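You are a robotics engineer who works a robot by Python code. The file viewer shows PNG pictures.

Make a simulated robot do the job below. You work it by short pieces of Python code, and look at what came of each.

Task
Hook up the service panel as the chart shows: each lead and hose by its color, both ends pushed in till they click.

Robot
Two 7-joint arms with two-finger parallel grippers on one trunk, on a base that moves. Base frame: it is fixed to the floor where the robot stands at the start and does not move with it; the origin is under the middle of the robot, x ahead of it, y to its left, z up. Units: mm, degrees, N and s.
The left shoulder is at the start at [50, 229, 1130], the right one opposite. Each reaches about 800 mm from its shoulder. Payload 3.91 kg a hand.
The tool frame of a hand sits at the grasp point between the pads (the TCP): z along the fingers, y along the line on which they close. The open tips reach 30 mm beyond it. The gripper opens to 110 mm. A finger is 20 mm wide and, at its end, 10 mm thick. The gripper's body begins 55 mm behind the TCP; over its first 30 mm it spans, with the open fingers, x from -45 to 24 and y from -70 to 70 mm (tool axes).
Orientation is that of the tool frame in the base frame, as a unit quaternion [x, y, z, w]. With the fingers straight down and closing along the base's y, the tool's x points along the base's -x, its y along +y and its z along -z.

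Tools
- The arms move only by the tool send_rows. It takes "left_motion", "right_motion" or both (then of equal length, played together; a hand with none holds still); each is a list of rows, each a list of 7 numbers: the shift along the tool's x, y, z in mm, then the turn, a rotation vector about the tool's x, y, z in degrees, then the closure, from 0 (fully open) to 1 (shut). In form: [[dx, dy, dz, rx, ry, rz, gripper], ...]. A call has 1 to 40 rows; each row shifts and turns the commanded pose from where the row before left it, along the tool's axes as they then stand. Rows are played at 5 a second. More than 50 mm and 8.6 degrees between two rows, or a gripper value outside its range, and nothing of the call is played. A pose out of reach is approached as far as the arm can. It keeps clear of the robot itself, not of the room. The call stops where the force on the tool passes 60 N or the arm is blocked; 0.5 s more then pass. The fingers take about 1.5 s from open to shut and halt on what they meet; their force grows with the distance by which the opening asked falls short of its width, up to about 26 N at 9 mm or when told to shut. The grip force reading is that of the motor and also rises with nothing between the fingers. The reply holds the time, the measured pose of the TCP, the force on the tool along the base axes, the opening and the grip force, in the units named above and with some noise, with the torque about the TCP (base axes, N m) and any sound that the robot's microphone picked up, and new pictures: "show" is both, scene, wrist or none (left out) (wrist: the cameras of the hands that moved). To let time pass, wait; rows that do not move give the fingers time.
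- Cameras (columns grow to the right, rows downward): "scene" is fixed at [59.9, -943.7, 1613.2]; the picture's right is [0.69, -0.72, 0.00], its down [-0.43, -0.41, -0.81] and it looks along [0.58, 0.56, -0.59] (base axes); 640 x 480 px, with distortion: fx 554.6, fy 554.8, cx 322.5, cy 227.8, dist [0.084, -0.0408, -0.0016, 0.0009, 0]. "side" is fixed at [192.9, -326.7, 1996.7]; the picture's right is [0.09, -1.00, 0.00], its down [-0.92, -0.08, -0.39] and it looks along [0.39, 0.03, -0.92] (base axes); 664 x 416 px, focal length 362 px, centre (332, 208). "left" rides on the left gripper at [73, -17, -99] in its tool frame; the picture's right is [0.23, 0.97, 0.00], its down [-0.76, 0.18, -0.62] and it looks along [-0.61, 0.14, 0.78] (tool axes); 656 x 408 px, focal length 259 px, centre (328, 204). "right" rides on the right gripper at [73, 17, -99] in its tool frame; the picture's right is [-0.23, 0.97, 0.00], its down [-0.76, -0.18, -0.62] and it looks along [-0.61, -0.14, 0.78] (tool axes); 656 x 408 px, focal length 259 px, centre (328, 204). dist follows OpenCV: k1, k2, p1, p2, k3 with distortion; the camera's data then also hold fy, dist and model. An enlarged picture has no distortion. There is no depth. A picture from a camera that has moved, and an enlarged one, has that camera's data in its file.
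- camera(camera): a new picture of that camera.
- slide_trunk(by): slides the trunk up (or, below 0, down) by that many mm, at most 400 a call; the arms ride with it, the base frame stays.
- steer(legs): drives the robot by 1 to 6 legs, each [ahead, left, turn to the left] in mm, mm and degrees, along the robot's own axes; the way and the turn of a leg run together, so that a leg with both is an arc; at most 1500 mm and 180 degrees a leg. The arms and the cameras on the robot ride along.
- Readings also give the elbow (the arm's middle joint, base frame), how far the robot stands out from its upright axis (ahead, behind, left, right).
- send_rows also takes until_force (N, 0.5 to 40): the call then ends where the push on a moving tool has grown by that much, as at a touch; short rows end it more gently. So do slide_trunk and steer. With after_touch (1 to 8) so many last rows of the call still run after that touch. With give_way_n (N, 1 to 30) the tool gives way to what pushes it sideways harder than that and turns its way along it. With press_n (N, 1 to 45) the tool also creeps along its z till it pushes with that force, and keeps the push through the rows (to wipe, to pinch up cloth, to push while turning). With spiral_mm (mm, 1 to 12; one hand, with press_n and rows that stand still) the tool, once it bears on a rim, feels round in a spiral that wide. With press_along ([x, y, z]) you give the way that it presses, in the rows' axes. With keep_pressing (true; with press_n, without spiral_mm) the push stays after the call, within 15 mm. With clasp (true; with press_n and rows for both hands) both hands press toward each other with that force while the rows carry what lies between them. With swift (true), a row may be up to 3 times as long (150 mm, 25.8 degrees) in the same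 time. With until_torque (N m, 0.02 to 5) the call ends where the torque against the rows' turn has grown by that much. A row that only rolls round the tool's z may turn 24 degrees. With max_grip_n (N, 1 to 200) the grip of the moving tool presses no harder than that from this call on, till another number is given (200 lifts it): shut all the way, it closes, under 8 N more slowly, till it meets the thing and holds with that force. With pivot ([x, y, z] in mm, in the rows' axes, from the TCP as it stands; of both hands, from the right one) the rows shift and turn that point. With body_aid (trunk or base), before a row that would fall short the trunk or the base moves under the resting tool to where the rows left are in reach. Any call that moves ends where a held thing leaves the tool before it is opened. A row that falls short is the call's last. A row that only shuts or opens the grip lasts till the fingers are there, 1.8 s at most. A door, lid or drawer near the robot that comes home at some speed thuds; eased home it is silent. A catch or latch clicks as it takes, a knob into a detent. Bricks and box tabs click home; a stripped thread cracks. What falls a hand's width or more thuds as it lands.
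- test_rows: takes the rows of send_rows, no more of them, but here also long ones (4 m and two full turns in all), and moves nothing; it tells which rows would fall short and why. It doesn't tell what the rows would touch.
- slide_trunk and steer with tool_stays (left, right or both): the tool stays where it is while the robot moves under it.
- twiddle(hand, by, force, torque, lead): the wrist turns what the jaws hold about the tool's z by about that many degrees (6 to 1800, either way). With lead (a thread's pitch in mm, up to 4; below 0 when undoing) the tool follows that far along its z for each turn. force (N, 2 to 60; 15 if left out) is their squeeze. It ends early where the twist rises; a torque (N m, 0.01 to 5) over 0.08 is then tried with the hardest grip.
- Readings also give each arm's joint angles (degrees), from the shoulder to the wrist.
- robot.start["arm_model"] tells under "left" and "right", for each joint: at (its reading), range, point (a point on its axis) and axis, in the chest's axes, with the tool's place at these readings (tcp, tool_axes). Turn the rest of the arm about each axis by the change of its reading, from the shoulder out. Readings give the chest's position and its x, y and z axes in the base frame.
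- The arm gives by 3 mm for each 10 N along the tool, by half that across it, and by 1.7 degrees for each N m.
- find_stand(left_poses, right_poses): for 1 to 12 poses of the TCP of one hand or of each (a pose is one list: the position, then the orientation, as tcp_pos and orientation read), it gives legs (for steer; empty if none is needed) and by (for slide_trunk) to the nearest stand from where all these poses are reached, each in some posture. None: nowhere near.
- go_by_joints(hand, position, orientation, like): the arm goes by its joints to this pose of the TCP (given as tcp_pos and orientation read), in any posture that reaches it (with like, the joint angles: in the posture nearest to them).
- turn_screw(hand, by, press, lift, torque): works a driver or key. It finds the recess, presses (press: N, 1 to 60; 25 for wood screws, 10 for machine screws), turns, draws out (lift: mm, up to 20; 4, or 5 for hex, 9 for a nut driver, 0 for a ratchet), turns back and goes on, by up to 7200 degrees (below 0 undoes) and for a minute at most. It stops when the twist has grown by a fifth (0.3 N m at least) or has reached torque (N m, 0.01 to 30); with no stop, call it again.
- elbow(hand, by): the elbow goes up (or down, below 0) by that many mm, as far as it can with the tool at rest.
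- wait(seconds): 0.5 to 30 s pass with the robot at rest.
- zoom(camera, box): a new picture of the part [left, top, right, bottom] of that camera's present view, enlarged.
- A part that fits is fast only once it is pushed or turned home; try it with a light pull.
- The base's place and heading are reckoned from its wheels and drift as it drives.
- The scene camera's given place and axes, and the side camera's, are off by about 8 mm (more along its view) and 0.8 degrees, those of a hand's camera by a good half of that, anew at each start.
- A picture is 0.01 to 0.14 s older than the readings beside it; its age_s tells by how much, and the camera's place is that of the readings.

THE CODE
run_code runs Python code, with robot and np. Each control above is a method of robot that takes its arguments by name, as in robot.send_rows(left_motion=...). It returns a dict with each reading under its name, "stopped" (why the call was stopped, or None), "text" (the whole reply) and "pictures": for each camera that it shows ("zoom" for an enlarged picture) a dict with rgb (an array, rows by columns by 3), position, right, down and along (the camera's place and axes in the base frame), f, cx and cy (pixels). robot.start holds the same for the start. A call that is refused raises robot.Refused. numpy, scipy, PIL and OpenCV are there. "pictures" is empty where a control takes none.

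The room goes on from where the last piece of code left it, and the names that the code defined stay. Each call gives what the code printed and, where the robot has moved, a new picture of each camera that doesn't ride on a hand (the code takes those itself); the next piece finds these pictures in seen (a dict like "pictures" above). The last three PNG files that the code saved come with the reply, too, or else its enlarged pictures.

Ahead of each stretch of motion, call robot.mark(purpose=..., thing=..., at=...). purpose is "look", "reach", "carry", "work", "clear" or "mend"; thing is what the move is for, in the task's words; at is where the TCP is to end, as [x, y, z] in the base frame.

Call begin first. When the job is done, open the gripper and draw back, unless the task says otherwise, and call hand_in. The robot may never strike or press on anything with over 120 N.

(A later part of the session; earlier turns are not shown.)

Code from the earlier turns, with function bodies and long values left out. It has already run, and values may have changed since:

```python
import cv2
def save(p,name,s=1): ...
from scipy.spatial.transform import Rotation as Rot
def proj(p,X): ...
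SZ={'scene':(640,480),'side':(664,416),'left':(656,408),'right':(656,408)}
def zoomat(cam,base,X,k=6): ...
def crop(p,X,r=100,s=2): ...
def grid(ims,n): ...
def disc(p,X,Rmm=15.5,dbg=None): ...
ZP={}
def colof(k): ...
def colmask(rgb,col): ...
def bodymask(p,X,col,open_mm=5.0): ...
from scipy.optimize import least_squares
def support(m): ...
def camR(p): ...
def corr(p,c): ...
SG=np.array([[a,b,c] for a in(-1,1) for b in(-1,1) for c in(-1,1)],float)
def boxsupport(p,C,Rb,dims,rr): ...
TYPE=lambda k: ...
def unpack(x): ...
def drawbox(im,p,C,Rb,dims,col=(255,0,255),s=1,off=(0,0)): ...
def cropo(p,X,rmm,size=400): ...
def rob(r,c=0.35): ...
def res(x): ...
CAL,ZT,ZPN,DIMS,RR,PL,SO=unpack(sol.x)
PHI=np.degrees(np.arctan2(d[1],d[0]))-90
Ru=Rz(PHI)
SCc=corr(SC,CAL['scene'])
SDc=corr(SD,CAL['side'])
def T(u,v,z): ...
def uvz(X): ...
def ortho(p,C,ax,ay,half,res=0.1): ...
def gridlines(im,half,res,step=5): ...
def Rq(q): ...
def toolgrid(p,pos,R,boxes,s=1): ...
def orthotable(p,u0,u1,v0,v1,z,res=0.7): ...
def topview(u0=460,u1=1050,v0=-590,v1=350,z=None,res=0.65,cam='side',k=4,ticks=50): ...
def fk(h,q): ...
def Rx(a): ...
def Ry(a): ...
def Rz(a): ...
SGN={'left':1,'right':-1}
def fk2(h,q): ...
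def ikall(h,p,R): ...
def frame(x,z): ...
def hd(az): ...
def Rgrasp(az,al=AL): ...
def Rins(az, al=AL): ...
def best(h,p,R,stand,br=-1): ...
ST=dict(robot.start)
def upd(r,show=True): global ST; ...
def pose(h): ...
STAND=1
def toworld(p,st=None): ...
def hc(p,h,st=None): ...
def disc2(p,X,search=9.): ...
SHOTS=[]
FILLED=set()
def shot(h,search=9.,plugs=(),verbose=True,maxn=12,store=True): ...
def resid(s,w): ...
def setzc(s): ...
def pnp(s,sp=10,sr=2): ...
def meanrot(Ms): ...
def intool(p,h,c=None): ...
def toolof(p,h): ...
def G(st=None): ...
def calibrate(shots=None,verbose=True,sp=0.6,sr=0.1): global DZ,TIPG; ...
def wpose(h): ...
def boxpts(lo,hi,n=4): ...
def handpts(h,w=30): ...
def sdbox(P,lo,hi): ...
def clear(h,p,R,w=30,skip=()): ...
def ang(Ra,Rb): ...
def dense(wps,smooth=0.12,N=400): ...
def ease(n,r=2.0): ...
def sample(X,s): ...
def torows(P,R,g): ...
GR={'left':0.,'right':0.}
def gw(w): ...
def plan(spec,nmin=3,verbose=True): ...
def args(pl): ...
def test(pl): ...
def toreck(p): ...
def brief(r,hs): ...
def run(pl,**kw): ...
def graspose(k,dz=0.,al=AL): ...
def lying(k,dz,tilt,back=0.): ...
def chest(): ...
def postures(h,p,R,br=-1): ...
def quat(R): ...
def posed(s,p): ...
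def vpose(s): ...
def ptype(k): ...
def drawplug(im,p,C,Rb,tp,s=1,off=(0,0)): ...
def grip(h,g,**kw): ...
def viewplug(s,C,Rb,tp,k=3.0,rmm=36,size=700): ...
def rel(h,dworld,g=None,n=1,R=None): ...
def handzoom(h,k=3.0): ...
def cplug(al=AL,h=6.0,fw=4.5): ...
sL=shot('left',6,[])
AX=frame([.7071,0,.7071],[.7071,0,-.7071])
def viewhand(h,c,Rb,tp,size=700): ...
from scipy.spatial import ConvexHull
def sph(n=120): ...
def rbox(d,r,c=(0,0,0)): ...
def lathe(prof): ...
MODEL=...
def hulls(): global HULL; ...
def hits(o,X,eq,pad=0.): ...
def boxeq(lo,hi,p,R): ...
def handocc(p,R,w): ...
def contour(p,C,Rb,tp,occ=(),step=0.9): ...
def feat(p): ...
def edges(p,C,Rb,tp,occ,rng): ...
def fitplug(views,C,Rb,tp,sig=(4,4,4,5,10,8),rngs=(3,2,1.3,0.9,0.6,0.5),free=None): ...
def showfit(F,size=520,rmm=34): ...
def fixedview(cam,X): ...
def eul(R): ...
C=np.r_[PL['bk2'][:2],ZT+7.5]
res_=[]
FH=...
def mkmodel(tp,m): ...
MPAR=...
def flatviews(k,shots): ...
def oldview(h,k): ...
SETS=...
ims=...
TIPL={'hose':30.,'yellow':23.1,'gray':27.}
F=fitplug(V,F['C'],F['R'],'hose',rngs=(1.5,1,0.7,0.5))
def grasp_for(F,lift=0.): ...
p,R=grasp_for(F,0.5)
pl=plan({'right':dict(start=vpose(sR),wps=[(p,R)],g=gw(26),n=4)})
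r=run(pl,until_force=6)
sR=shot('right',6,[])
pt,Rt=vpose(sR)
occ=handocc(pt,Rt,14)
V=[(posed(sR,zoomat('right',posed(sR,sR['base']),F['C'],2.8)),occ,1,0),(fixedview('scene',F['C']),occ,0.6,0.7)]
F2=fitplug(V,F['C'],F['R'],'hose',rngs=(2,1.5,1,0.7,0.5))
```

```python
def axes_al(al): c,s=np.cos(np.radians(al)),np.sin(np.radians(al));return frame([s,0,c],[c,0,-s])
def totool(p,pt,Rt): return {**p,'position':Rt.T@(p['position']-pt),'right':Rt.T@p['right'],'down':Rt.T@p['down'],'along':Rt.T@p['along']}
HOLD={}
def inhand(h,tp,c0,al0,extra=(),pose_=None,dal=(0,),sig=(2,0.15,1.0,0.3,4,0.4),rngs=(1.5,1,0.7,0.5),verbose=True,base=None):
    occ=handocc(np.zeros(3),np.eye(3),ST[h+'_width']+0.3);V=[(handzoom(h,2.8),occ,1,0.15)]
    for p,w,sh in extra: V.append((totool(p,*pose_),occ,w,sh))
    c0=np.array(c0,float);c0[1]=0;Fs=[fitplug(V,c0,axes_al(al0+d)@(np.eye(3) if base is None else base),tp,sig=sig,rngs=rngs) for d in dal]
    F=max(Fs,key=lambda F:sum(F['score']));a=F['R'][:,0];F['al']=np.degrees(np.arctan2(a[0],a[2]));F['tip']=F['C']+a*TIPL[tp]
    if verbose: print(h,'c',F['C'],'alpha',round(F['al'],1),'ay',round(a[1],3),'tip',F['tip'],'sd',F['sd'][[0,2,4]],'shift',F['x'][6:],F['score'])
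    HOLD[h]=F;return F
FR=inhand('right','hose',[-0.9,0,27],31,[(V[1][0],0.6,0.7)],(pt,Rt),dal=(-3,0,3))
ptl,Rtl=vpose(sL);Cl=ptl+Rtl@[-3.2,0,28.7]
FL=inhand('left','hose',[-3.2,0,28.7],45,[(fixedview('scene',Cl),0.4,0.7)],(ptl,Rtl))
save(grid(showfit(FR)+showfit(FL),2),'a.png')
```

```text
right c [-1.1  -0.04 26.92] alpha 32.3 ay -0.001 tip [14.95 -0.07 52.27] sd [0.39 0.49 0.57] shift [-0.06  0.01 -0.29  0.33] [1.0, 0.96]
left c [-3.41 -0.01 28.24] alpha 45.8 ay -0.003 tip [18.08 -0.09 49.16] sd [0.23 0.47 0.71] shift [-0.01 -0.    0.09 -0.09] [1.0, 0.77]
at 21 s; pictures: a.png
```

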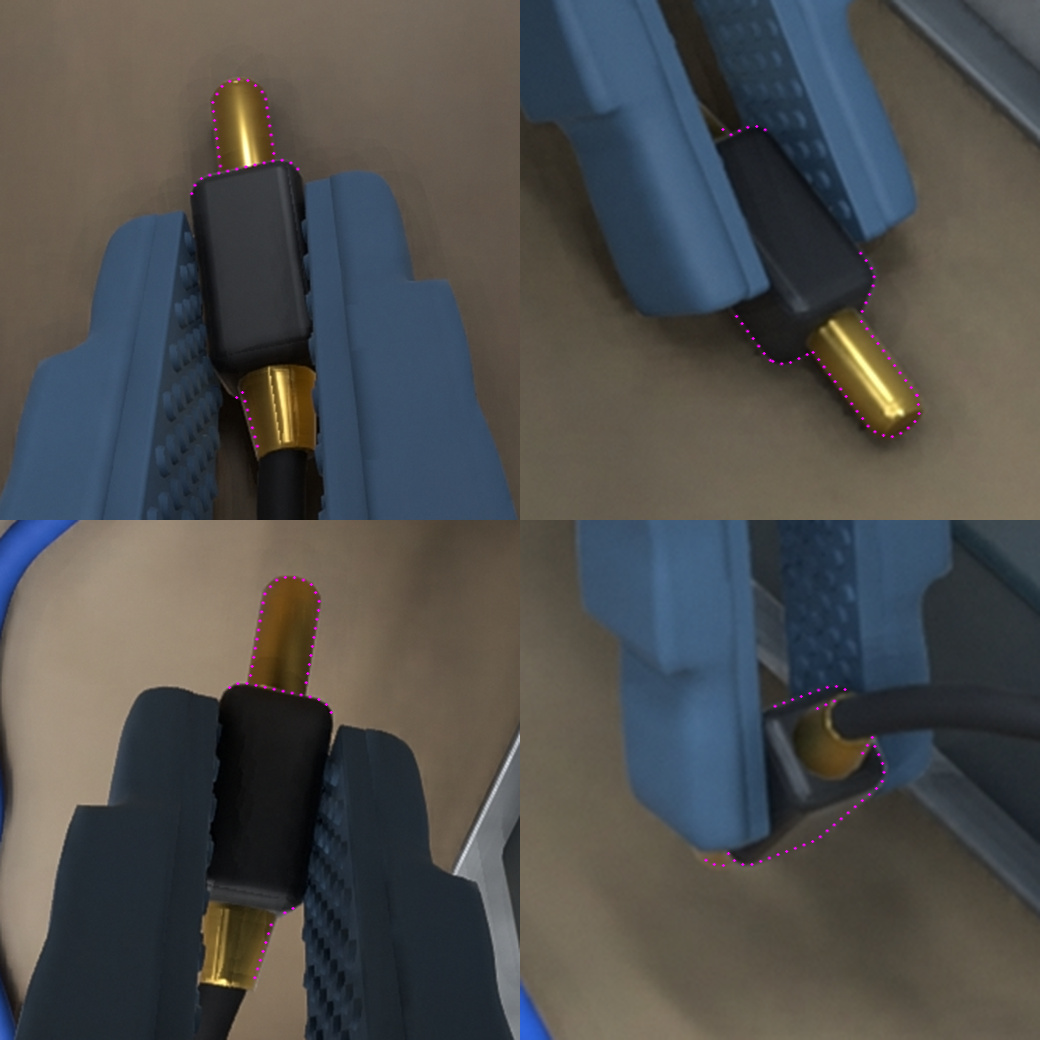

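```python
def held(h,tip,psi,pitch=90.):
    """tool pose that puts the pin's tip at 'tip' (world), pin 'pitch' degrees down, hand leaning psi from the robot's side outward"""
    F=HOLD[h];az=PHI+180-SGN[h]*psi;R=Rz(az)@Ry(pitch)@axes_al(F['al']).T
    return np.asarray(tip,float)-R@F['tip'],R
def over(h,k,psi,dz,d=(0,0)): return held(h,SO[k]+T(d[0],d[1],dz),psi)
def slack(pl):
    L=[];zmin=[]
    for i in range(len(pl['left']['P'])):
        E={};A={}
        for h in pl:
            F=HOLD[h];R=pl[h]['R'][i];E[h]=pl[h]['P'][i]+R@(F['C']-24*F['R'][:,0]);A[h]=-R@F['R'][:,0]
            t=uvz(pl[h]['P'][i]+R@F['tip']);zmin.append(min(t[2]-ZT,sdbox(t[None],[836,-535,0],[1028,302,ZPN])[0]))
        d=E['right']-E['left'];n=np.linalg.norm(d);t1=np.arccos(A['left']@d/n);t2=np.arccos(-A['right']@d/n)
        L.append(n+30*(t1-np.sin(t1)+t2-np.sin(t2)))
    print('cable needed',np.round(L).astype(int).tolist(),'pin clearance',np.round(np.min(np.reshape(zmin,(-1,2)),1)).astype(int).tolist())
print(ang(held('left',[0,0,0],90,50)[1],wpose('left')[1]),ang(held('right',[0,0,0],90,13)[1],wpose('right')[1]))
pl=plan({'left':dict(wps=[held('left',T(800,-170,955),72,85),held('left',T(950,-350,950),48),over('left','PURGE',45,14)]),
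         'right':dict(wps=[held('right',T(783,-410,905),88,40),held('right',T(830,-460,945),62,85),over('right','Z',45,20)])})
slack(pl);test(pl);
```

```text
0.7192874727791682 1.6681724844434773
left 15 rows; least clearance {'body': ('chart', 33.8), 'wrist': ('chart', 76.3), 'cam': ('panel', 53.8), 'fing': ('chart', 28.8)}
right 15 rows; least clearance {'body': ('panel', 14.4), 'wrist': ('panel', 54.6), 'cam': ('panel', 104.4), 'fing': ('table', 6.5)}
hand gap 94
cable needed [304, 299, 287, 271, 258, 249, 243, 233, 219, 206, 197, 191, 187, 183, 181, 180] pin clearance [4, 7, 16, 29, 41, 50, 47, 43, 40, 38, 39, 39, 37, 30, 19, 14]
every row is in reach
at 21 s; pictures: scene, side
```

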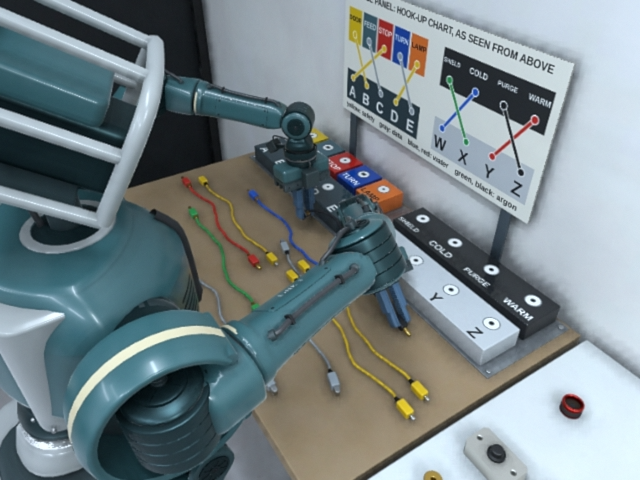

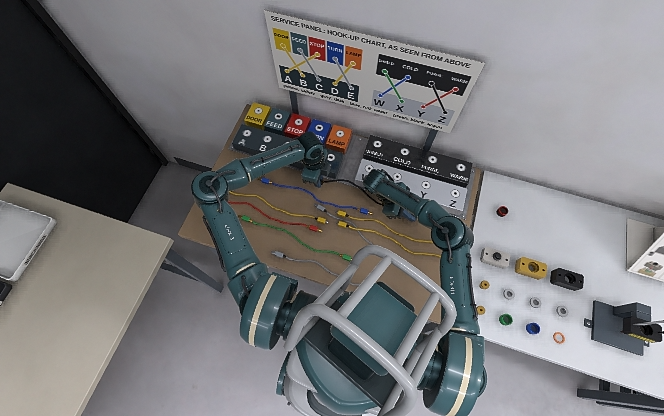

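```python
robot.mark(purpose='carry',thing='black hose to PURGE and Z',at=toreck(pl['left']['P'][-1]))
r=run(pl)
sL=shot('left',6,[]);sR=shot('right',6,[]);calibrate(verbose=2)
save(grid([sL['base']['rgb'],sR['base']['rgb']],2),'a.png')
save(grid([zoomat('scene',SCc,T(940,-440,950),3)['rgb'],zoomat('side',SDc,T(940,-440,950),4)['rgb']],2),'b.png')
FL=inhand('left','hose',HOLD['left']['C'],HOLD['left']['al']);FR=inhand('right','hose',HOLD['right']['C'],HOLD['right']['al'])
save(grid(showfit(FL,640,45)+showfit(FR,640,45),2),'c.png')
for h,s,k in(('left',sL,'PURGE'),('right',sR,'Z')):
    pt,Rt=vpose(s);print(h,'tip-socket',uvz(pt+Rt@HOLD[h]['tip']-SO[k]),'axis',uvz(Rt@HOLD[h]['R'][:,0])*57.3)
```

```text
t: 24.6 | left joints allow a turn about the tool's z of: [160.0, -190.0] | right joints allow a turn about the tool's z of: [180.0, -160.0]
   left uvz [ 980.55 -381.92  959.1 ] F [-0.5  0.8  0.1] T [0.01 0.01 0.04] w 13.8 26.6 q [89, -2, -101, 38, 105, -37, -10]
   right uvz [ 876.79 -504.54  970.5 ] F [-0.1  -0.44 -0.4 ] T [-0.01 -0.    0.  ] w 13.9 26.5 q [96, 46, -100, 85, 99, -53, -8]
   off left [-1.06 -3.18  0.  ] 0.31
   off right [-3.45  0.6   0.4 ] 0.48
left sockets ['COLD', 'PURGE', 'Z', 'WARM'] plugs []
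right sockets ['Z', 'Y', 'WARM', 'X', 'COLD', 'W', 'SHIELD', 'E', 'LAMP', 'D', 'C', 'B'] plugs []
CAL [ 1.24 -3.22  0.5  -0.15  0.21 -0.19] [ 0.56  0.45 14.16 -0.19 -0.06  0.01] DZ 3.39 +- 0.37 tip [-0.38  0.62 -0.33] OFF [-5.56  3.38  0.09] sd [0.23 0.24 0.39 0.06 0.06 0.06] [0.26 0.49 0.05]
   left 1 4 0 0.26 [-0.58  0.34 -0.06 -0.05 -0.24 -0.15] 2.5
   right 1 12 0 0.3 [-1.1   0.57 -0.08  0.02 -0.04 -0.01] 2.1
left c [-3.23  0.01 27.98] alpha 46.1 ay -0.005 tip [18.41 -0.15 48.77] sd [0.28 0.69 0.91] shift [ 0. -0.] [1.0]
right c [-0.84 -0.04 26.96] alpha 32.6 ay -0.0 tip [15.31 -0.05 52.24] sd [0.52 0.72 0.71] shift [-0.04  0.  ] [0.99]
left tip-socket [-0.81 -1.54 13.01] axis [ -0.35   0.23 -57.3 ]
right tip-socket [-3.26  0.97 19.29] axis [ -0.45  -0.23 -57.3 ]
at 25 s; pictures: scene, side, a.png, b.png, c.png
```

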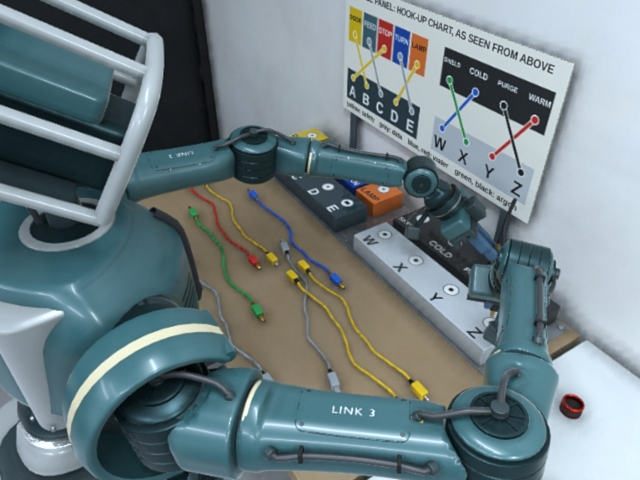

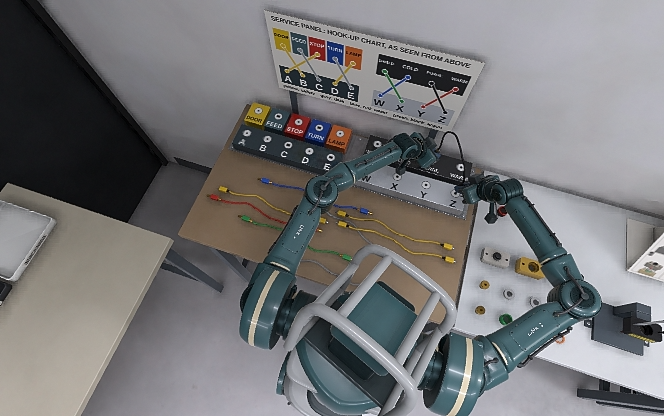

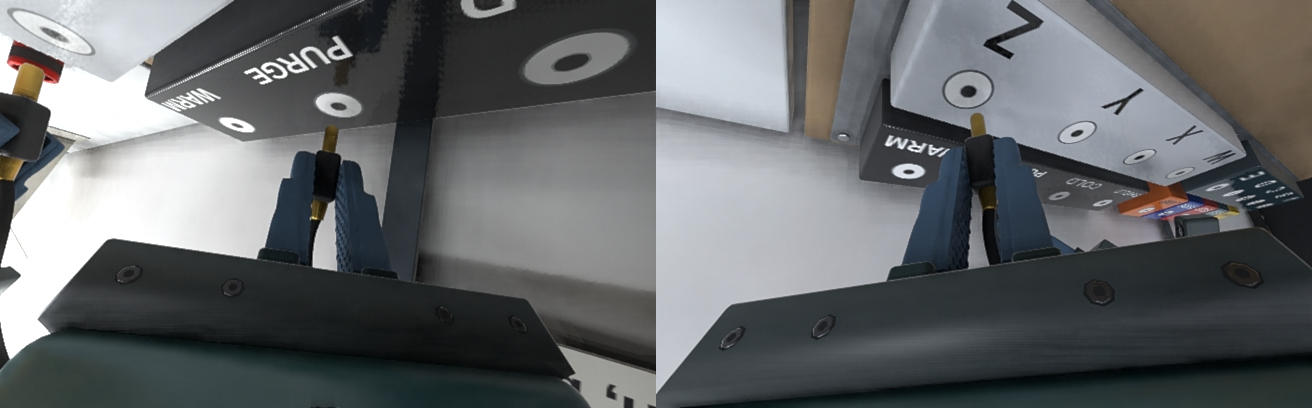

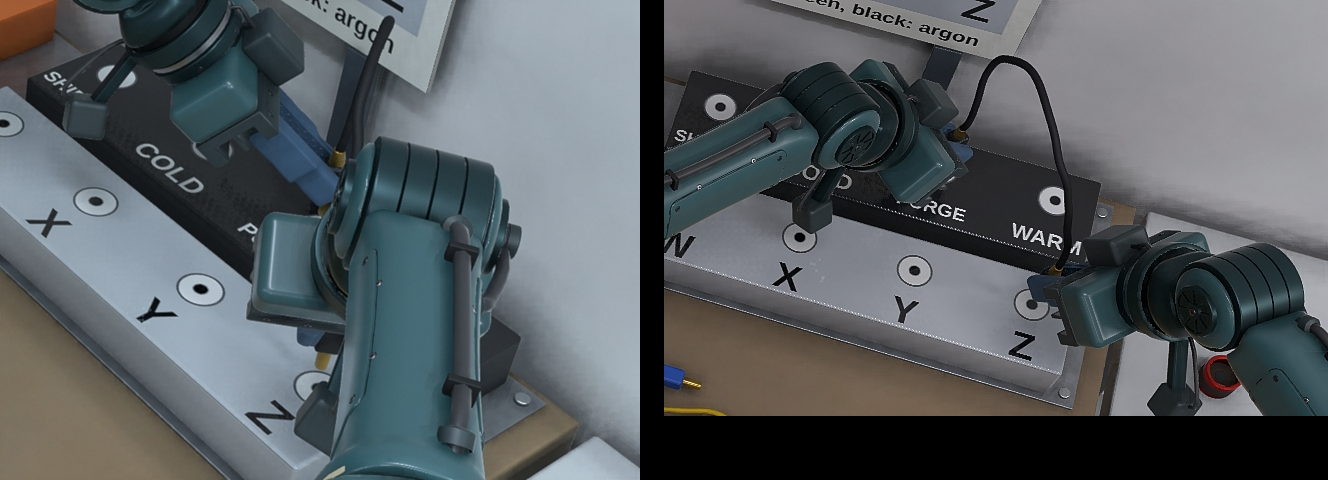

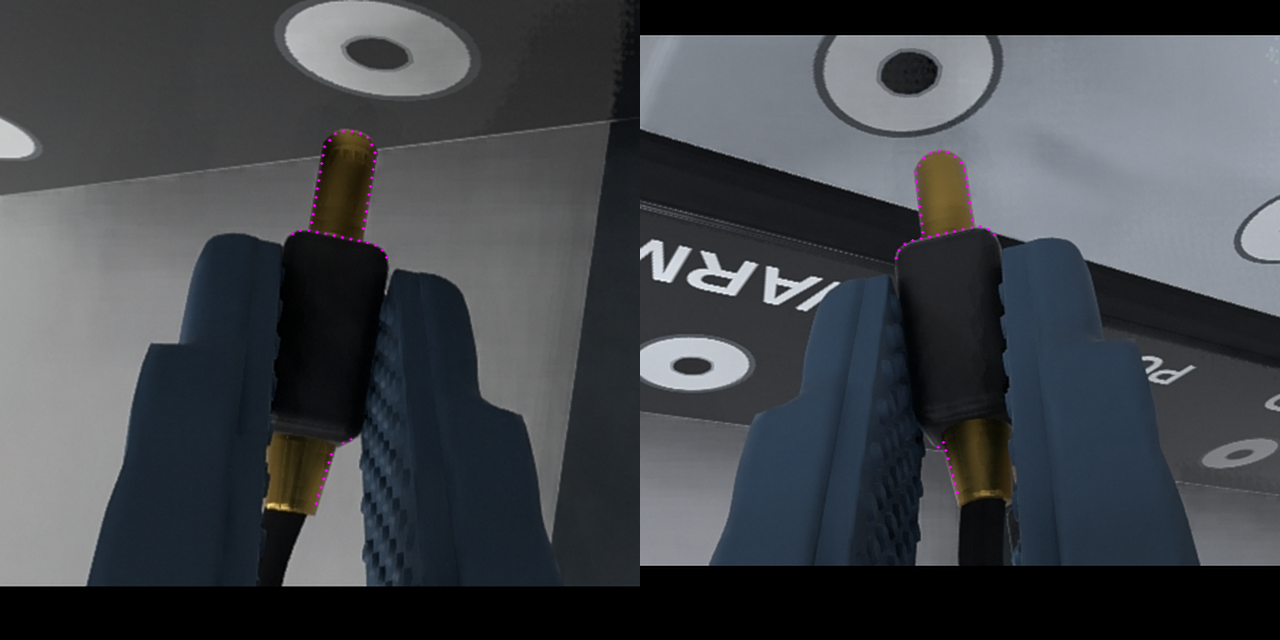

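```python
def fuse(s,sp=1.0,sr=0.15):
    c,rms=pnp(s,sp,sr);q=corr(hc(s['base'],s['h'],s['st']),c);m=intool({},s['h']);Rt=camR(q)@camR(m).T
    return q['position']-Rt@m['position'],Rt
def gap(s,k,verbose=True):
    h=s['h'];pt,Rt=fuse(s);d=pt+Rt@HOLD[h]['tip']-SO[k]
    if verbose: print(h,k,'tip-socket',uvz(d),'axis',uvz(Rt@HOLD[h]['R'][:,0])[:2]*57.3,'seen' if k in [o[0] for o in s['obs']] else 'NOT SEEN')
    return d,pt,Rt
gap(sL,'PURGE');gap(sR,'Z')
pl=plan({'left':dict(start=fuse(sL),wps=[over('left','PURGE',45,4)]),'right':dict(start=fuse(sR),wps=[over('right','Z',45,6)])},verbose=False)
r=run(pl)
sL=shot('left',4,[]);sR=shot('right',4,[]);calibrate(verbose=2)
gap(sL,'PURGE');gap(sR,'Z')
save(grid([handzoom('left',2.5)['rgb'],handzoom('right',2.5)['rgb']],2),'a.png')
```

```text
left PURGE tip-socket [-0.69 -1.53 12.94] axis [-0.36  0.17] seen
right Z tip-socket [-3.26  0.96 19.31] axis [-0.46 -0.23] seen
t: 25.6 | left joints allow a turn about the tool's z of: [160.0, -190.0] | right joints allow a turn about the tool's z of: [200.0, -160.0]
   left uvz [ 980.14 -376.81  950.09] F [-0.32  0.03 -1.  ] T [0.01 0.01 0.01] w 13.8 25.9 q [88, -1, -101, 39, 104, -36, -10]
   right uvz [ 881.56 -506.32  957.09] F [ 0.38 -0.73  0.4 ] T [ 0.   -0.01  0.01] w 13.9 25.9 q [94, 46, -100, 84, 98, -51, -9]
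   off left [-1.27  1.32  0.53] 0.36
   off right [ 1.11 -0.81  0.13] 0.24
left sockets ['COLD', 'Z', 'WARM'] plugs []
right sockets ['Z', 'Y', 'WARM', 'X', 'COLD', 'W', 'SHIELD', 'E', 'LAMP', 'D', 'TURN', 'C'] plugs []
CAL [ 1.29 -3.11  0.26 -0.14  0.21 -0.18] [ 0.55  0.5  13.78 -0.21 -0.05  0.03] DZ 3.2 +- 0.31 tip [-0.36  0.71 -0.42] OFF [-5.57  3.29  0.11] sd [0.22 0.23 0.33 0.05 0.06 0.05] [0.25 0.46 0.04]
   left 1 3 0 0.4 [27.98 -1.88  9.03  0.64 -6.92 -3.43] 2.6
   right 1 12 0 1.23 [-0.44 -0.46  0.95  0.08 -0.07 -0.03] 2.1
left PURGE tip-socket [-0.53  2.24  3.67] axis [-0.01 -0.07] NOT SEEN
right Z tip-socket [ 1.53 -0.92  6.24] axis [ 0.18 -0.09] seen
at 26 s; pictures: scene, side, a.png
```

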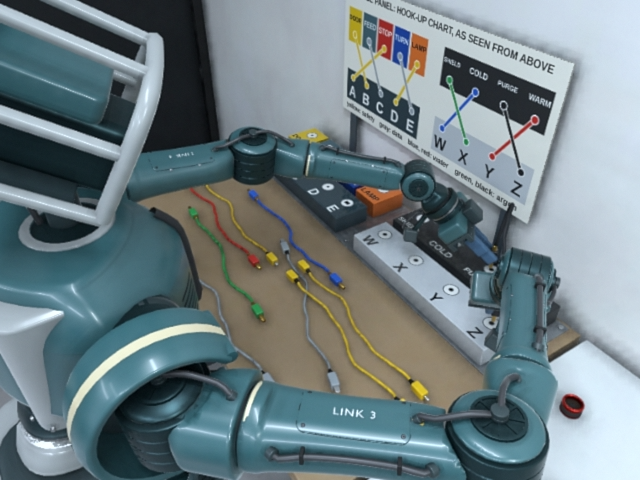

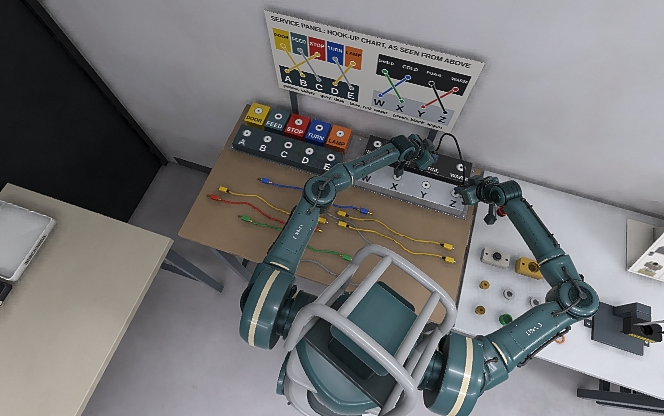

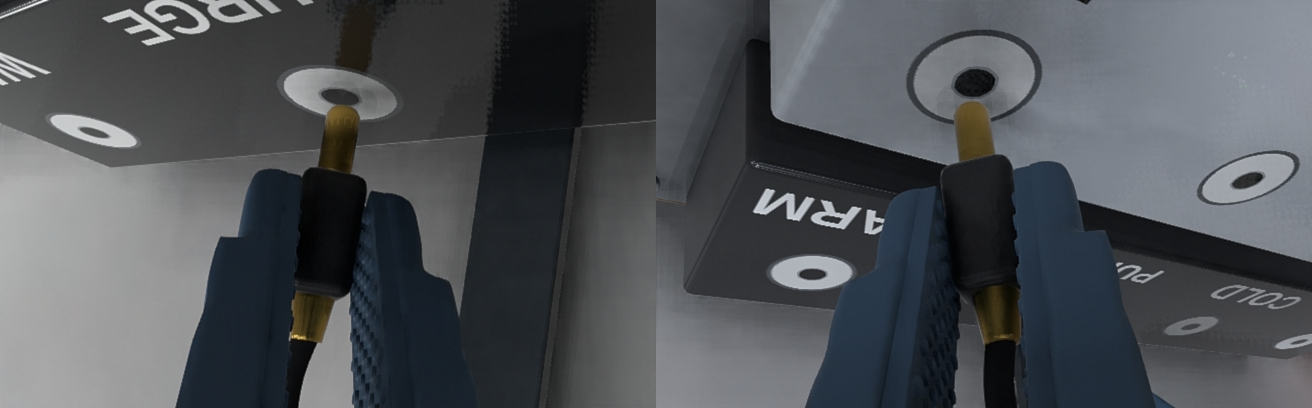

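```python
RW=13.65
def disc3(p,X,search=5.):
    zc=(X-p['position'])@p['along']
    if zc<20: return None
    g=cv2.GaussianBlur(np.log(p['rgb'].astype(np.float32).min(2)+10),(0,0),0.7);H,W=g.shape;sc=p['f']/zc
    t=np.linspace(0,2*np.pi,72,endpoint=False);e=np.stack([np.cos(t),np.sin(t),0*t],1);uv0=proj(p,X)
    S=lambda uv:cv2.remap(g,uv[...,0].astype(np.float32),uv[...,1].astype(np.float32),cv2.INTER_LINEAR,borderMode=cv2.BORDER_CONSTANT,borderValue=0)
    d=np.arange(-search,search+.01,0.3)*sc;D=np.stack(np.meshgrid(d,d),-1).reshape(-1,1,2)
    a,b,c=proj(p,X+e*(RW-1.0)),proj(p,X+e*(RW+0.8)),proj(p,X+e*9.5)
    A=S(a+D);sco=np.clip(A-S(b+D),-0.1,0.5).mean(1)-0.5*np.clip(np.abs(A-S(c+D)),0,0.4).mean(1);sh=D[sco.argmax(),0].copy()
    if sco.max()<0.15: return None
    rr=np.arange(RW-1.6,RW+1.45,0.05);P=proj(p,(X+rr[None,:,None]*e[:,None]).reshape(-1,3)).reshape(72,len(rr),2)
    ring=proj(p,X+e*RW);tg=np.roll(ring,-1,0)-np.roll(ring,1,0);N=np.stack([tg[:,1],-tg[:,0]],1);N/=np.linalg.norm(N,axis=1)[:,None];N*=np.sign(((ring-uv0)*N).sum(1))[:,None]
    for it in range(3):
        I=np.exp(S(P+sh));hi=I[:,:10].mean(1);lo=I[:,-22:].min(1);j=(I<((hi+lo)/2)[:,None]).argmax(1)
        q=P[np.arange(72),j]+sh;ok=(hi>1.35*lo)&(j>3)&(q>2).all(1)&(q[:,0]<W-2)&(q[:,1]<H-2)&(hi>0.7*np.percentile(hi,70))
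        if ok.sum()<30: return None
        M=np.c_[N,((ring-uv0)*N).sum(1)];y=((q-ring)*N).sum(1);w=ok*1.
        for _ in range(6):
            x=np.linalg.lstsq(M*w[:,None],y*w,rcond=None)[0];r=(y-M@x)/sc;w=ok/np.sqrt(1+(r/0.15)**2)
        sh=x[:2]
    inl=(ok&(np.abs(r)<0.3)).mean()
    return (uv0+sh,1+x[2],inl) if inl>0.55 and abs(x[2])<0.06 else None
def shot(h,search=5.,plugs=(),verbose=True,maxn=8,store=True,skip=()):
    base=robot.camera(camera=h)['pictures'][h];w=hc(base,h);W,H=SZ[h];obs=[];scs=[]
    for k in sorted(SO,key=lambda k:np.linalg.norm(SO[k]-w['position'])):
        if k in skip or len(obs)>=maxn: continue
        D=SO[k]-w['position'];zc=D@w['along']
        if zc<30 or -D[2]/np.linalg.norm(D)<0.17: continue
        u,v=proj(w,SO[k])
        if not(6<u<W-6 and 6<v<280): continue
        p=zoomat(h,w,SO[k],float(np.clip(zc/45,2.2,6)));d=disc3(hc(p,h),SO[k],search)
        if d is not None: obs.append((k,{a:b for a,b in p.items() if a!='rgb'},d[0]));scs.append(f'{k}:{d[1]:.3f}/{d[2]:.1f}')
    pob=[]
    for k in plugs:
        C=np.r_[PL[k][:2],ZT+7.5];zc=(C-w['position'])@w['along'];p=zoomat(h,w,C,float(np.clip(zc/50,2,6)))
        m=bodymask(hc(p,h),C,colof(k),4.5 if colof(k)!='gray' else 11)
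        if m is not None: pob.append((k,{a:b for a,b in p.items() if a!='rgb'},support(m),PL[k].copy()))
    s=dict(h=h,st=STAND,base=base,obs=obs,pob=pob,tcp=pose(h),q=np.array(ST[h+'_joint angles']))
    while len(s['obs'])>1:   # drop outliers
        c,rms=pnp(s,max(1.5,search/3),0.25 if search<8 else 1);r=np.array(resid(s,lambda p:corr(hc(p,h),c)))[:2*len(s['obs'])].reshape(-1,2);r=np.linalg.norm(r,axis=1)
        if r.max()<3: break
        scs.append('dropped '+s['obs'].pop(int(r.argmax()))[0])
    if store: SHOTS.append(s)
    if verbose: print(h,' '.join(scs),[o[0] for o in pob] or '')
    return s
SHOTS.pop();SHOTS.pop()
sL=shot('left');sR=shot('right');calibrate(verbose=2)
gap(sL,'PURGE');gap(sR,'Z');
for h in('left','right'):
    Rg,t=G();print(h,uvz(Rg@toolof(robot.camera(camera=h)['pictures'][h],h)[0]+t),uvz(Rg@pose(h)[0]+t),uvz(fuse(sL if h=='left' else sR)[0]))
```

```text
left COLD:0.975/1.0 PURGE:0.986/0.8 Z:0.985/1.0 WARM:0.988/1.0 
right Z:0.979/0.9 Y:0.983/1.0 WARM:0.988/1.0 X:0.983/1.0 COLD:0.985/1.0 W:0.980/1.0 SHIELD:0.987/1.0 E:0.985/1.0 
CAL [ 1.34 -3.07  0.24 -0.14  0.2  -0.18] [ 0.54  0.56 13.75 -0.2  -0.05  0.04] DZ 3.23 +- 0.31 tip [-0.36  0.71 -0.46] OFF [-5.59  3.34  0.11] sd [0.22 0.23 0.33 0.05 0.06 0.05] [0.25 0.46 0.04]
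   left 1 4 0 0.09 [-1.57 -0.25  0.56 -0.04 -0.02  0.07] 2.6
   right 1 8 0 0.16 [-0.42 -0.79  1.22  0.05 -0.06 -0.05] 2.6
left PURGE tip-socket [-0.66  2.41  3.94] axis [-0.01 -0.1 ] seen
right Z tip-socket [ 1.4  -1.05  6.6 ] axis [ 0.16 -0.08] seen
left [ 980.31 -378.13  949.05] [ 980.15 -376.59  949.93] [ 980.71 -376.54  949.04]
right [ 883.53 -506.52  955.64] [ 881.61 -506.14  956.93] [ 882.64 -506.65  956.9 ]
at 26 s; pictures: 387_zoom.png, 388_zoom.png, 389_zoom.png
```

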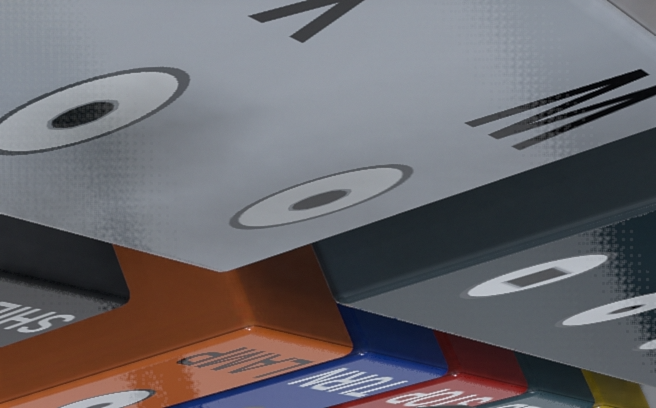

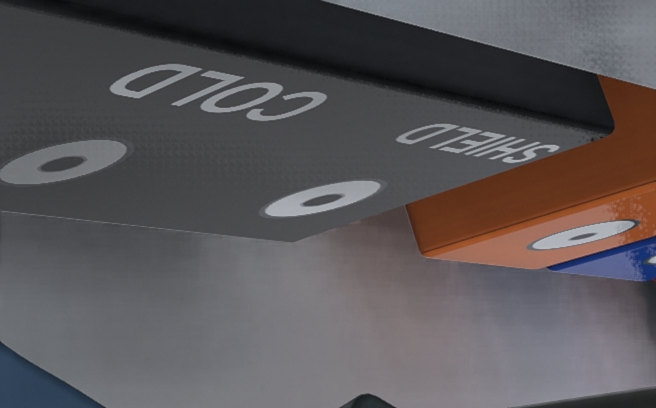

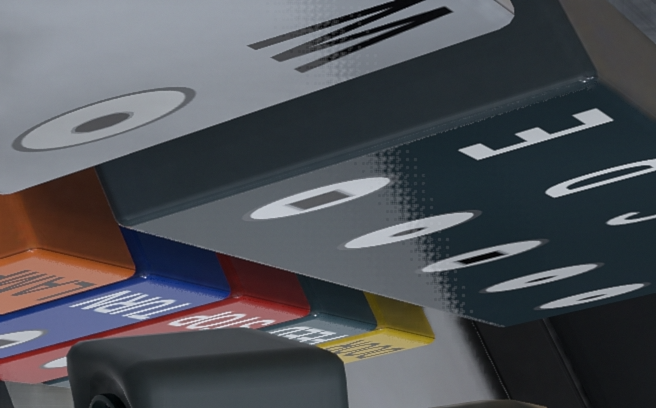

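```python
RW=13.42
def still(h,n=1,g=None): return [[0,0,0,0,0,0,GR[h] if g is None else g]]*n
dL,_,RL=gap(sL,'PURGE',False);dR,_,RR_=gap(sR,'Z',False)
r=run({'left':dict(rows=rel('left',-dL+[0,0,2.5],R=RL)+still('left',2)),'right':dict(rows=rel('right',-dR+[0,0,5.5],R=RR_)+still('right',2))})
sL=shot('left');sR=shot('right');calibrate(verbose=2)
gap(sL,'PURGE');gap(sR,'Z');
save(grid([handzoom('left',2.5)['rgb'],handzoom('right',2.5)['rgb']],2),'a.png')
```

```text
t: 26.3 | left joints allow a turn about the tool's z of: [160.0, -190.0] | right joints allow a turn about the tool's z of: [180.0, -160.0]
   left uvz [ 980.26 -379.55  947.33] F [-0.36  0.63  0.2 ] T [-0.03  0.04  0.01] w 13.8 25.7 q [88, -2, -101, 38, 104, -36, -10]
   right uvz [ 880.91 -505.8   957.83] F [ 0.32  0.39 -0.9 ] T [-0.    0.02 -0.01] w 13.9 25.7 q [94, 46, -100, 84, 98, -51, -8]
left COLD:1.009/1.0 PURGE:1.009/0.8 Z:1.010/0.8 WARM:1.008/1.0 
right Z:1.007/0.9 Y:1.009/1.0 WARM:1.009/1.0 X:1.007/1.0 COLD:1.006/1.0 W:1.004/1.0 SHIELD:1.006/1.0 E:1.004/1.0 
CAL [ 1.36 -3.08  0.36 -0.14  0.19 -0.18] [ 0.52  0.57 13.82 -0.2  -0.04  0.04] DZ 3.36 +- 0.28 tip [-0.37  0.67 -0.48] OFF [-5.58  3.26  0.12] sd [0.21 0.22 0.3  0.05 0.06 0.05] [0.25 0.44 0.04]
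   left 1 4 0 0.07 [-0.39 -0.12 -0.32 -0.01  0.03  0.02] 0.7
   right 1 8 0 0.19 [ 0.13 -0.8  -0.05  0.03 -0.04 -0.01] 1.4
left PURGE tip-socket [0.03 0.52 1.85] axis [-0.05 -0.14] seen
right Z tip-socket [1.08 0.26 6.55] axis [ 0.17 -0.13] seen
at 26 s; pictures: scene, side, a.png
```

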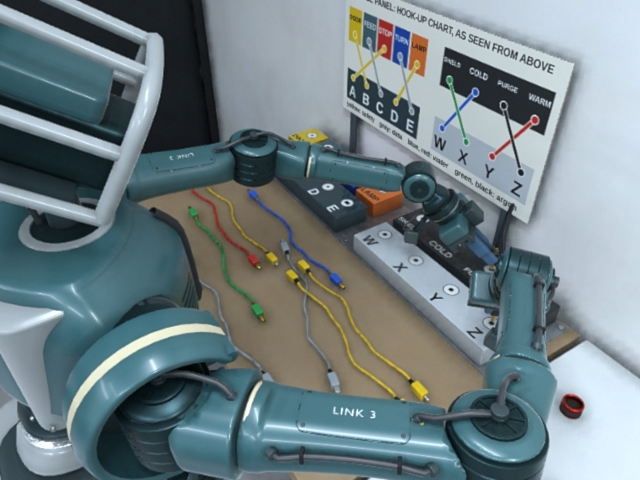

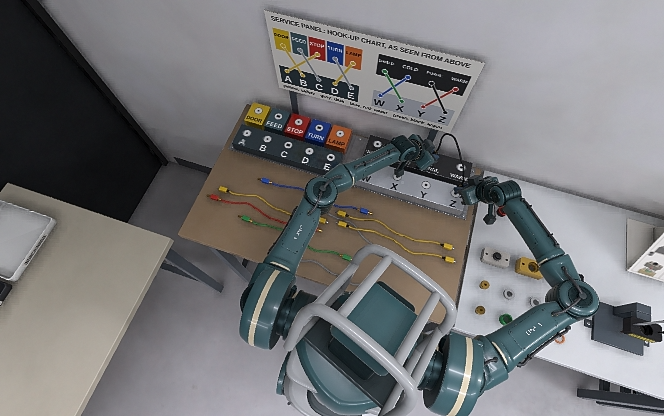

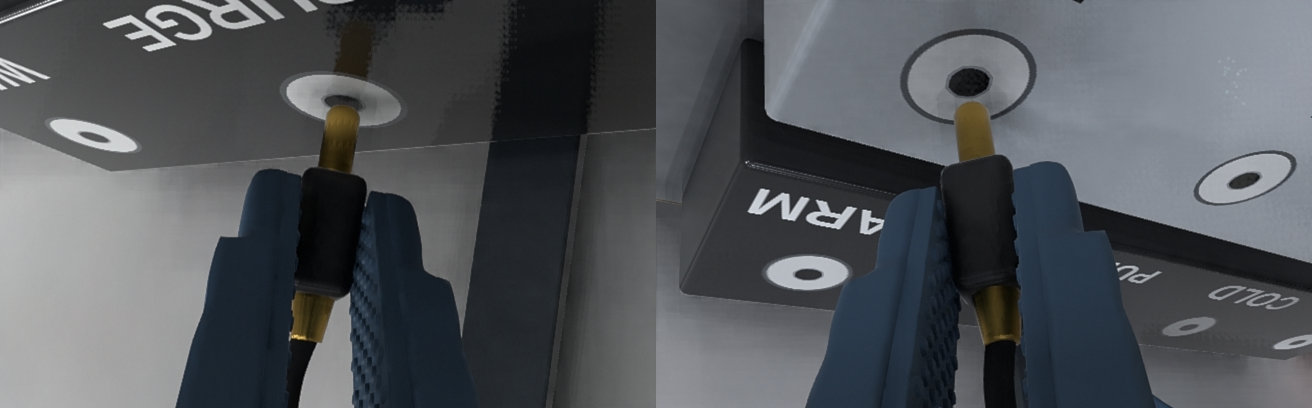

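```python
dL,ptl,RL=gap(sL,'PURGE',False)
robot.mark(purpose='work',thing='black hose plug into PURGE',at=toreck(ptl-dL-[0,0,16]))
rows=rel('left',[-dL[0]*0.5,-dL[1]*0.5,-2],R=RL)+rel('left',[0,0,-20],n=8,R=RL)
r=run({'left':dict(rows=rows)},until_force=16)
sL=shot('left',store=False);gap(sL,'PURGE')
F0=HOLD['left'];FL=inhand('left','hose',F0['C'],F0['al']);HOLD['left']=F0
save(handzoom('left',2.5)['rgb'],'a.png',1.6)
```

```text
t: 28.5 | left joints allow a turn about the tool's z of: [160.0, -190.0]
   left uvz [ 982.26 -379.15  933.66] F [-2.13  0.72 10.6 ] T [-0.09 -0.06  0.  ] w 13.8 26.5 q [86, -2, -100, 36, 104, -34, -11]
left COLD:1.005/1.0 PURGE:1.006/0.7 WARM:1.007/1.0 
left PURGE tip-socket [  0.49  -0.45 -11.76] axis [ 0.49 -0.55] seen
left c [-3.13  0.05 27.59] alpha 45.4 ay -0.003 tip [18.22 -0.03 48.67] sd [0.28 0.72 2.08] shift [0.05 0.01] [0.73]
at 28 s; pictures: scene, side, a.png
```

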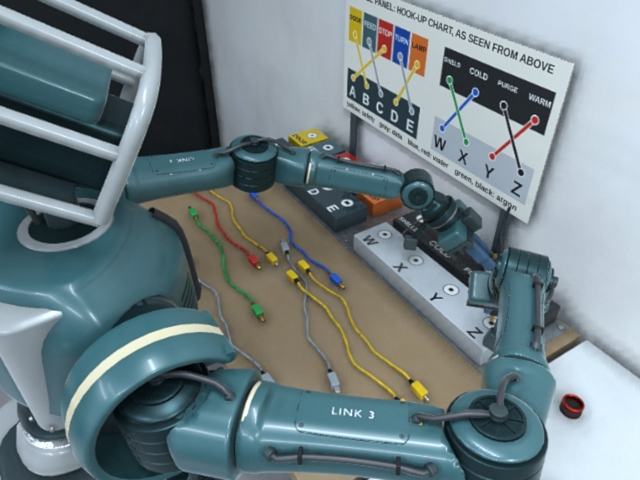

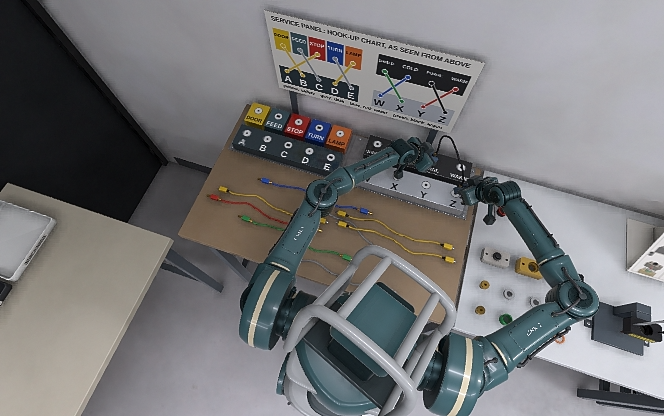

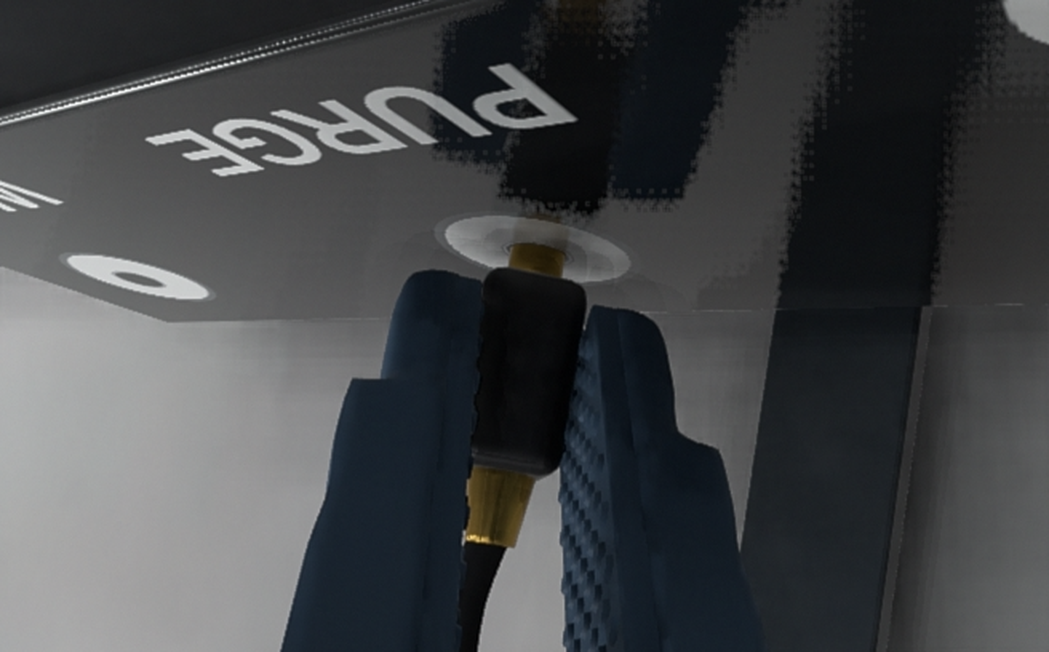

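```python
r=run({'left':dict(rows=rel('left',[0,0,-12],n=6,R=RL))},until_force=14)
print([k for k in r if k not in robot.start])
sL=shot('left',store=False);gap(sL,'PURGE')
save(handzoom('left',2.5)['rgb'],'a.png',1.6)
```

```text
t: 30.0 | left joints allow a turn about the tool's z of: [160.0, -190.0] | heard: snap
   left uvz [ 983.13 -379.34  928.76] F [-4.37  3.98 23.6 ] T [-0.11 -0.09 -0.03] w 13.8 26.0 q [85, -2, -100, 36, 104, -33, -12]
["left joints allow a turn about the tool's z of", 'heard']
left Y:1.010/0.7 COLD:1.009/1.0 WARM:1.011/1.0 
left PURGE tip-socket [  0.55  -0.66 -16.23] axis [ 1.08 -0.88] NOT SEEN
at 30 s; pictures: scene, side, a.png
```

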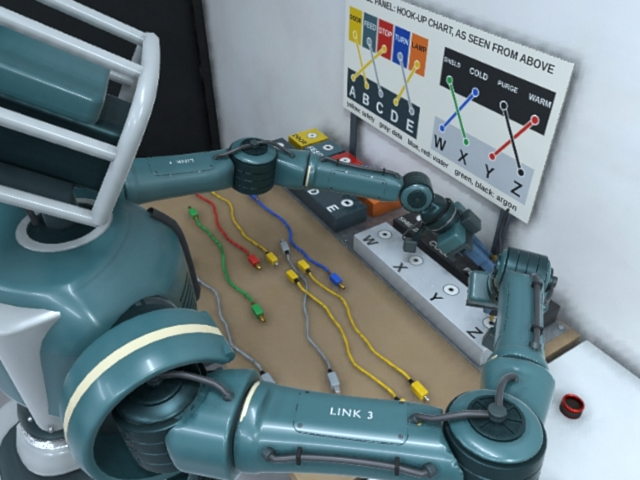

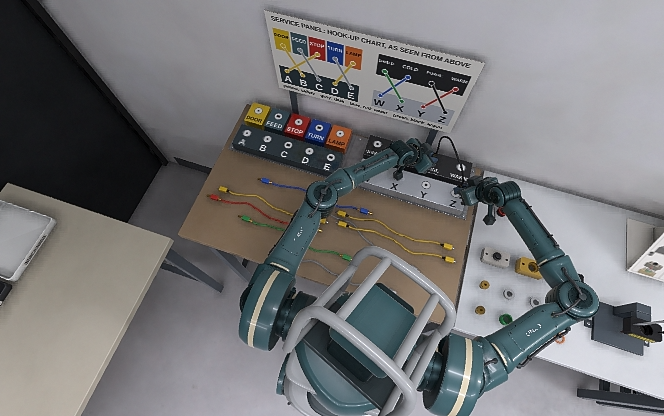

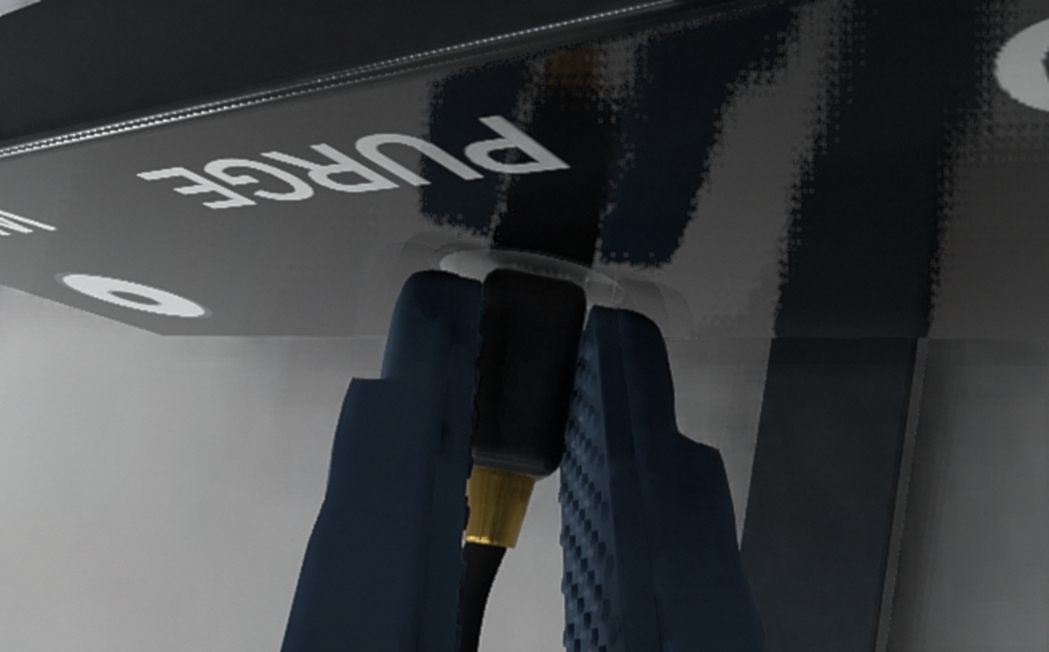

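```python
r=run({'left':dict(rows=rel('left',[0,0,19.5],n=4,R=RL)+still('left',2))})
sL=shot('left',store=False);gap(sL,'PURGE')
save(handzoom('left',2.5)['rgb'],'a.png',1.2)
```

```text
t: 31.4 | left joints allow a turn about the tool's z of: [160.0, -190.0]
   left uvz [ 983.27 -379.51  928.06] F [ 2.77  0.88 -7.4 ] T [ 0.17 -0.03  0.  ] w 13.8 26.2 q [86, -3, -100, 36, 103, -36, -11]
left Y:1.007/0.6 COLD:1.003/1.0 WARM:1.007/1.0 
left PURGE tip-socket [  0.51  -0.57 -16.34] axis [-0.24  0.28] NOT SEEN
at 31 s; pictures: scene, side, a.png
```

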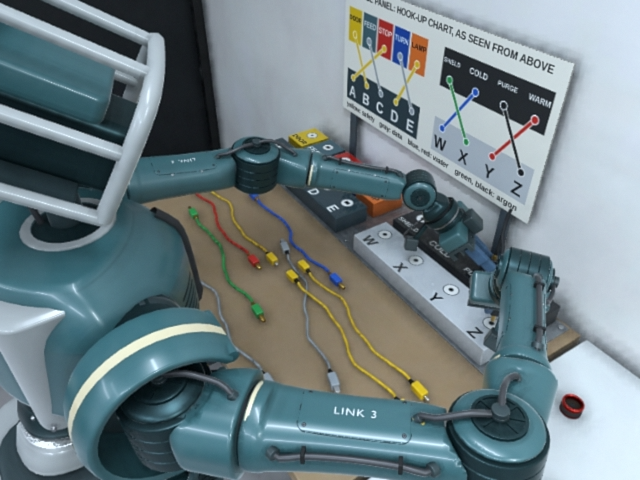

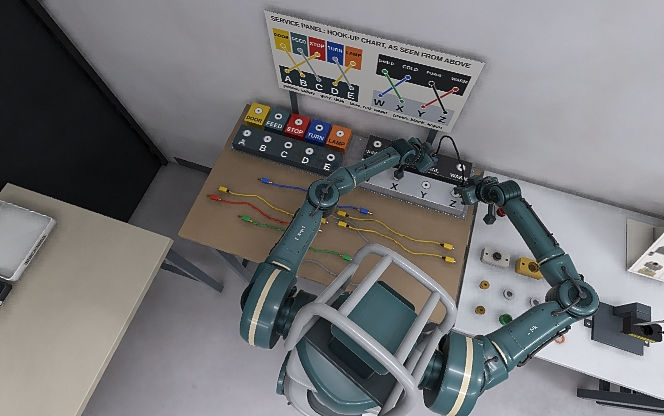

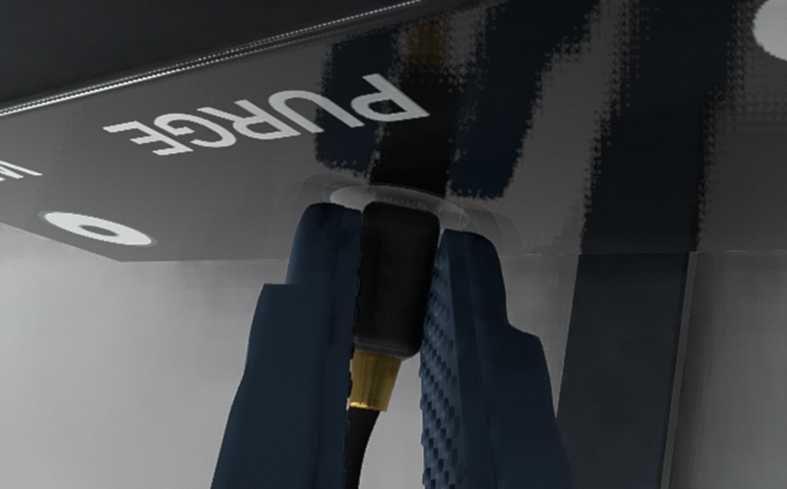

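```python
sR=shot('right');dR,ptr,RR_=gap(sR,'Z')
robot.mark(purpose='work',thing='black hose plug into Z',at=toreck(ptr-dR-[0,0,16]))
r=run({'left':dict(rows=rel('left',[0,0,-3.5],R=RL)+still('left',1)+still('left',1,gw(34))),'right':dict(rows=rel('right',-dR+[0,0,2.5],R=RR_)+still('right',2))})
FILLED.add('PURGE')
sR=shot('right');dR,ptr,RR_=gap(sR,'Z')
if np.hypot(*dR[:2])<1.2:
    rows=rel('right',[-dR[0]*0.6,-dR[1]*0.6,-dR[2]],R=RR_)+rel('right',[0,0,-32],n=8,R=RR_)
    r=run({'right':dict(rows=rows)},until_force=22)
    sR=shot('right',store=False);gap(sR,'Z')
save(grid([handzoom('left',2.5)['rgb'],handzoom('right',2.5)['rgb']],2),'a.png')
```

```text
right Z:1.006/0.9 Y:1.008/1.0 WARM:1.007/1.0 X:1.006/1.0 COLD:1.005/1.0 W:1.003/1.0 SHIELD:1.005/1.0 E:1.011/1.0 
right Z tip-socket [1.34 0.42 5.92] axis [ 0.1  -0.13] seen
t: 32.4 | left joints allow a turn about the tool's z of: [160.0, -190.0] | right joints allow a turn about the tool's z of: [180.0, -160.0]
   left uvz [ 982.97 -381.65  930.16] F [-0.14  0.58  0.  ] T [-0.01 -0.02  0.04] w 34.0 0.0 q [85, -3, -99, 36, 103, -35, -12]
   right uvz [ 879.8  -505.25  952.76] F [-0.17 -0.56 -0.5 ] T [ 0.02  0.03 -0.05] w 13.9 26.2 q [94, 46, -100, 85, 97, -51, -8]
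right Z:1.009/0.9 Y:1.007/1.0 WARM:1.007/0.9 X:1.005/1.0 COLD:1.005/1.0 W:1.001/1.0 SHIELD:1.004/1.0 E:1.000/1.0 
right Z tip-socket [-1.    0.42  1.56] axis [ 0.12 -0.15] seen
t: 35.0 | right joints allow a turn about the tool's z of: [180.0, -160.0] | heard: snap | stopped in row 9 (right hand): the force on the tool changed by as much as was asked; the commanded pose now lies on the row's line, as far along as the tool got
   right uvz [ 881.23 -506.03  935.26] F [-1.14 -0.38  3.8 ] T [0.03 0.03 0.01] w 13.9 25.5 q [93, 46, -102, 84, 98, -47, -9]
right Y:1.005/1.0 WARM:1.013/0.7 X:1.003/1.0 COLD:1.004/1.0 W:1.000/0.8 SHIELD:1.003/1.0 
right Z tip-socket [  0.68   0.33 -16.55] axis [0.6  0.39] NOT SEEN
at 35 s; pictures: scene, side, a.png
```

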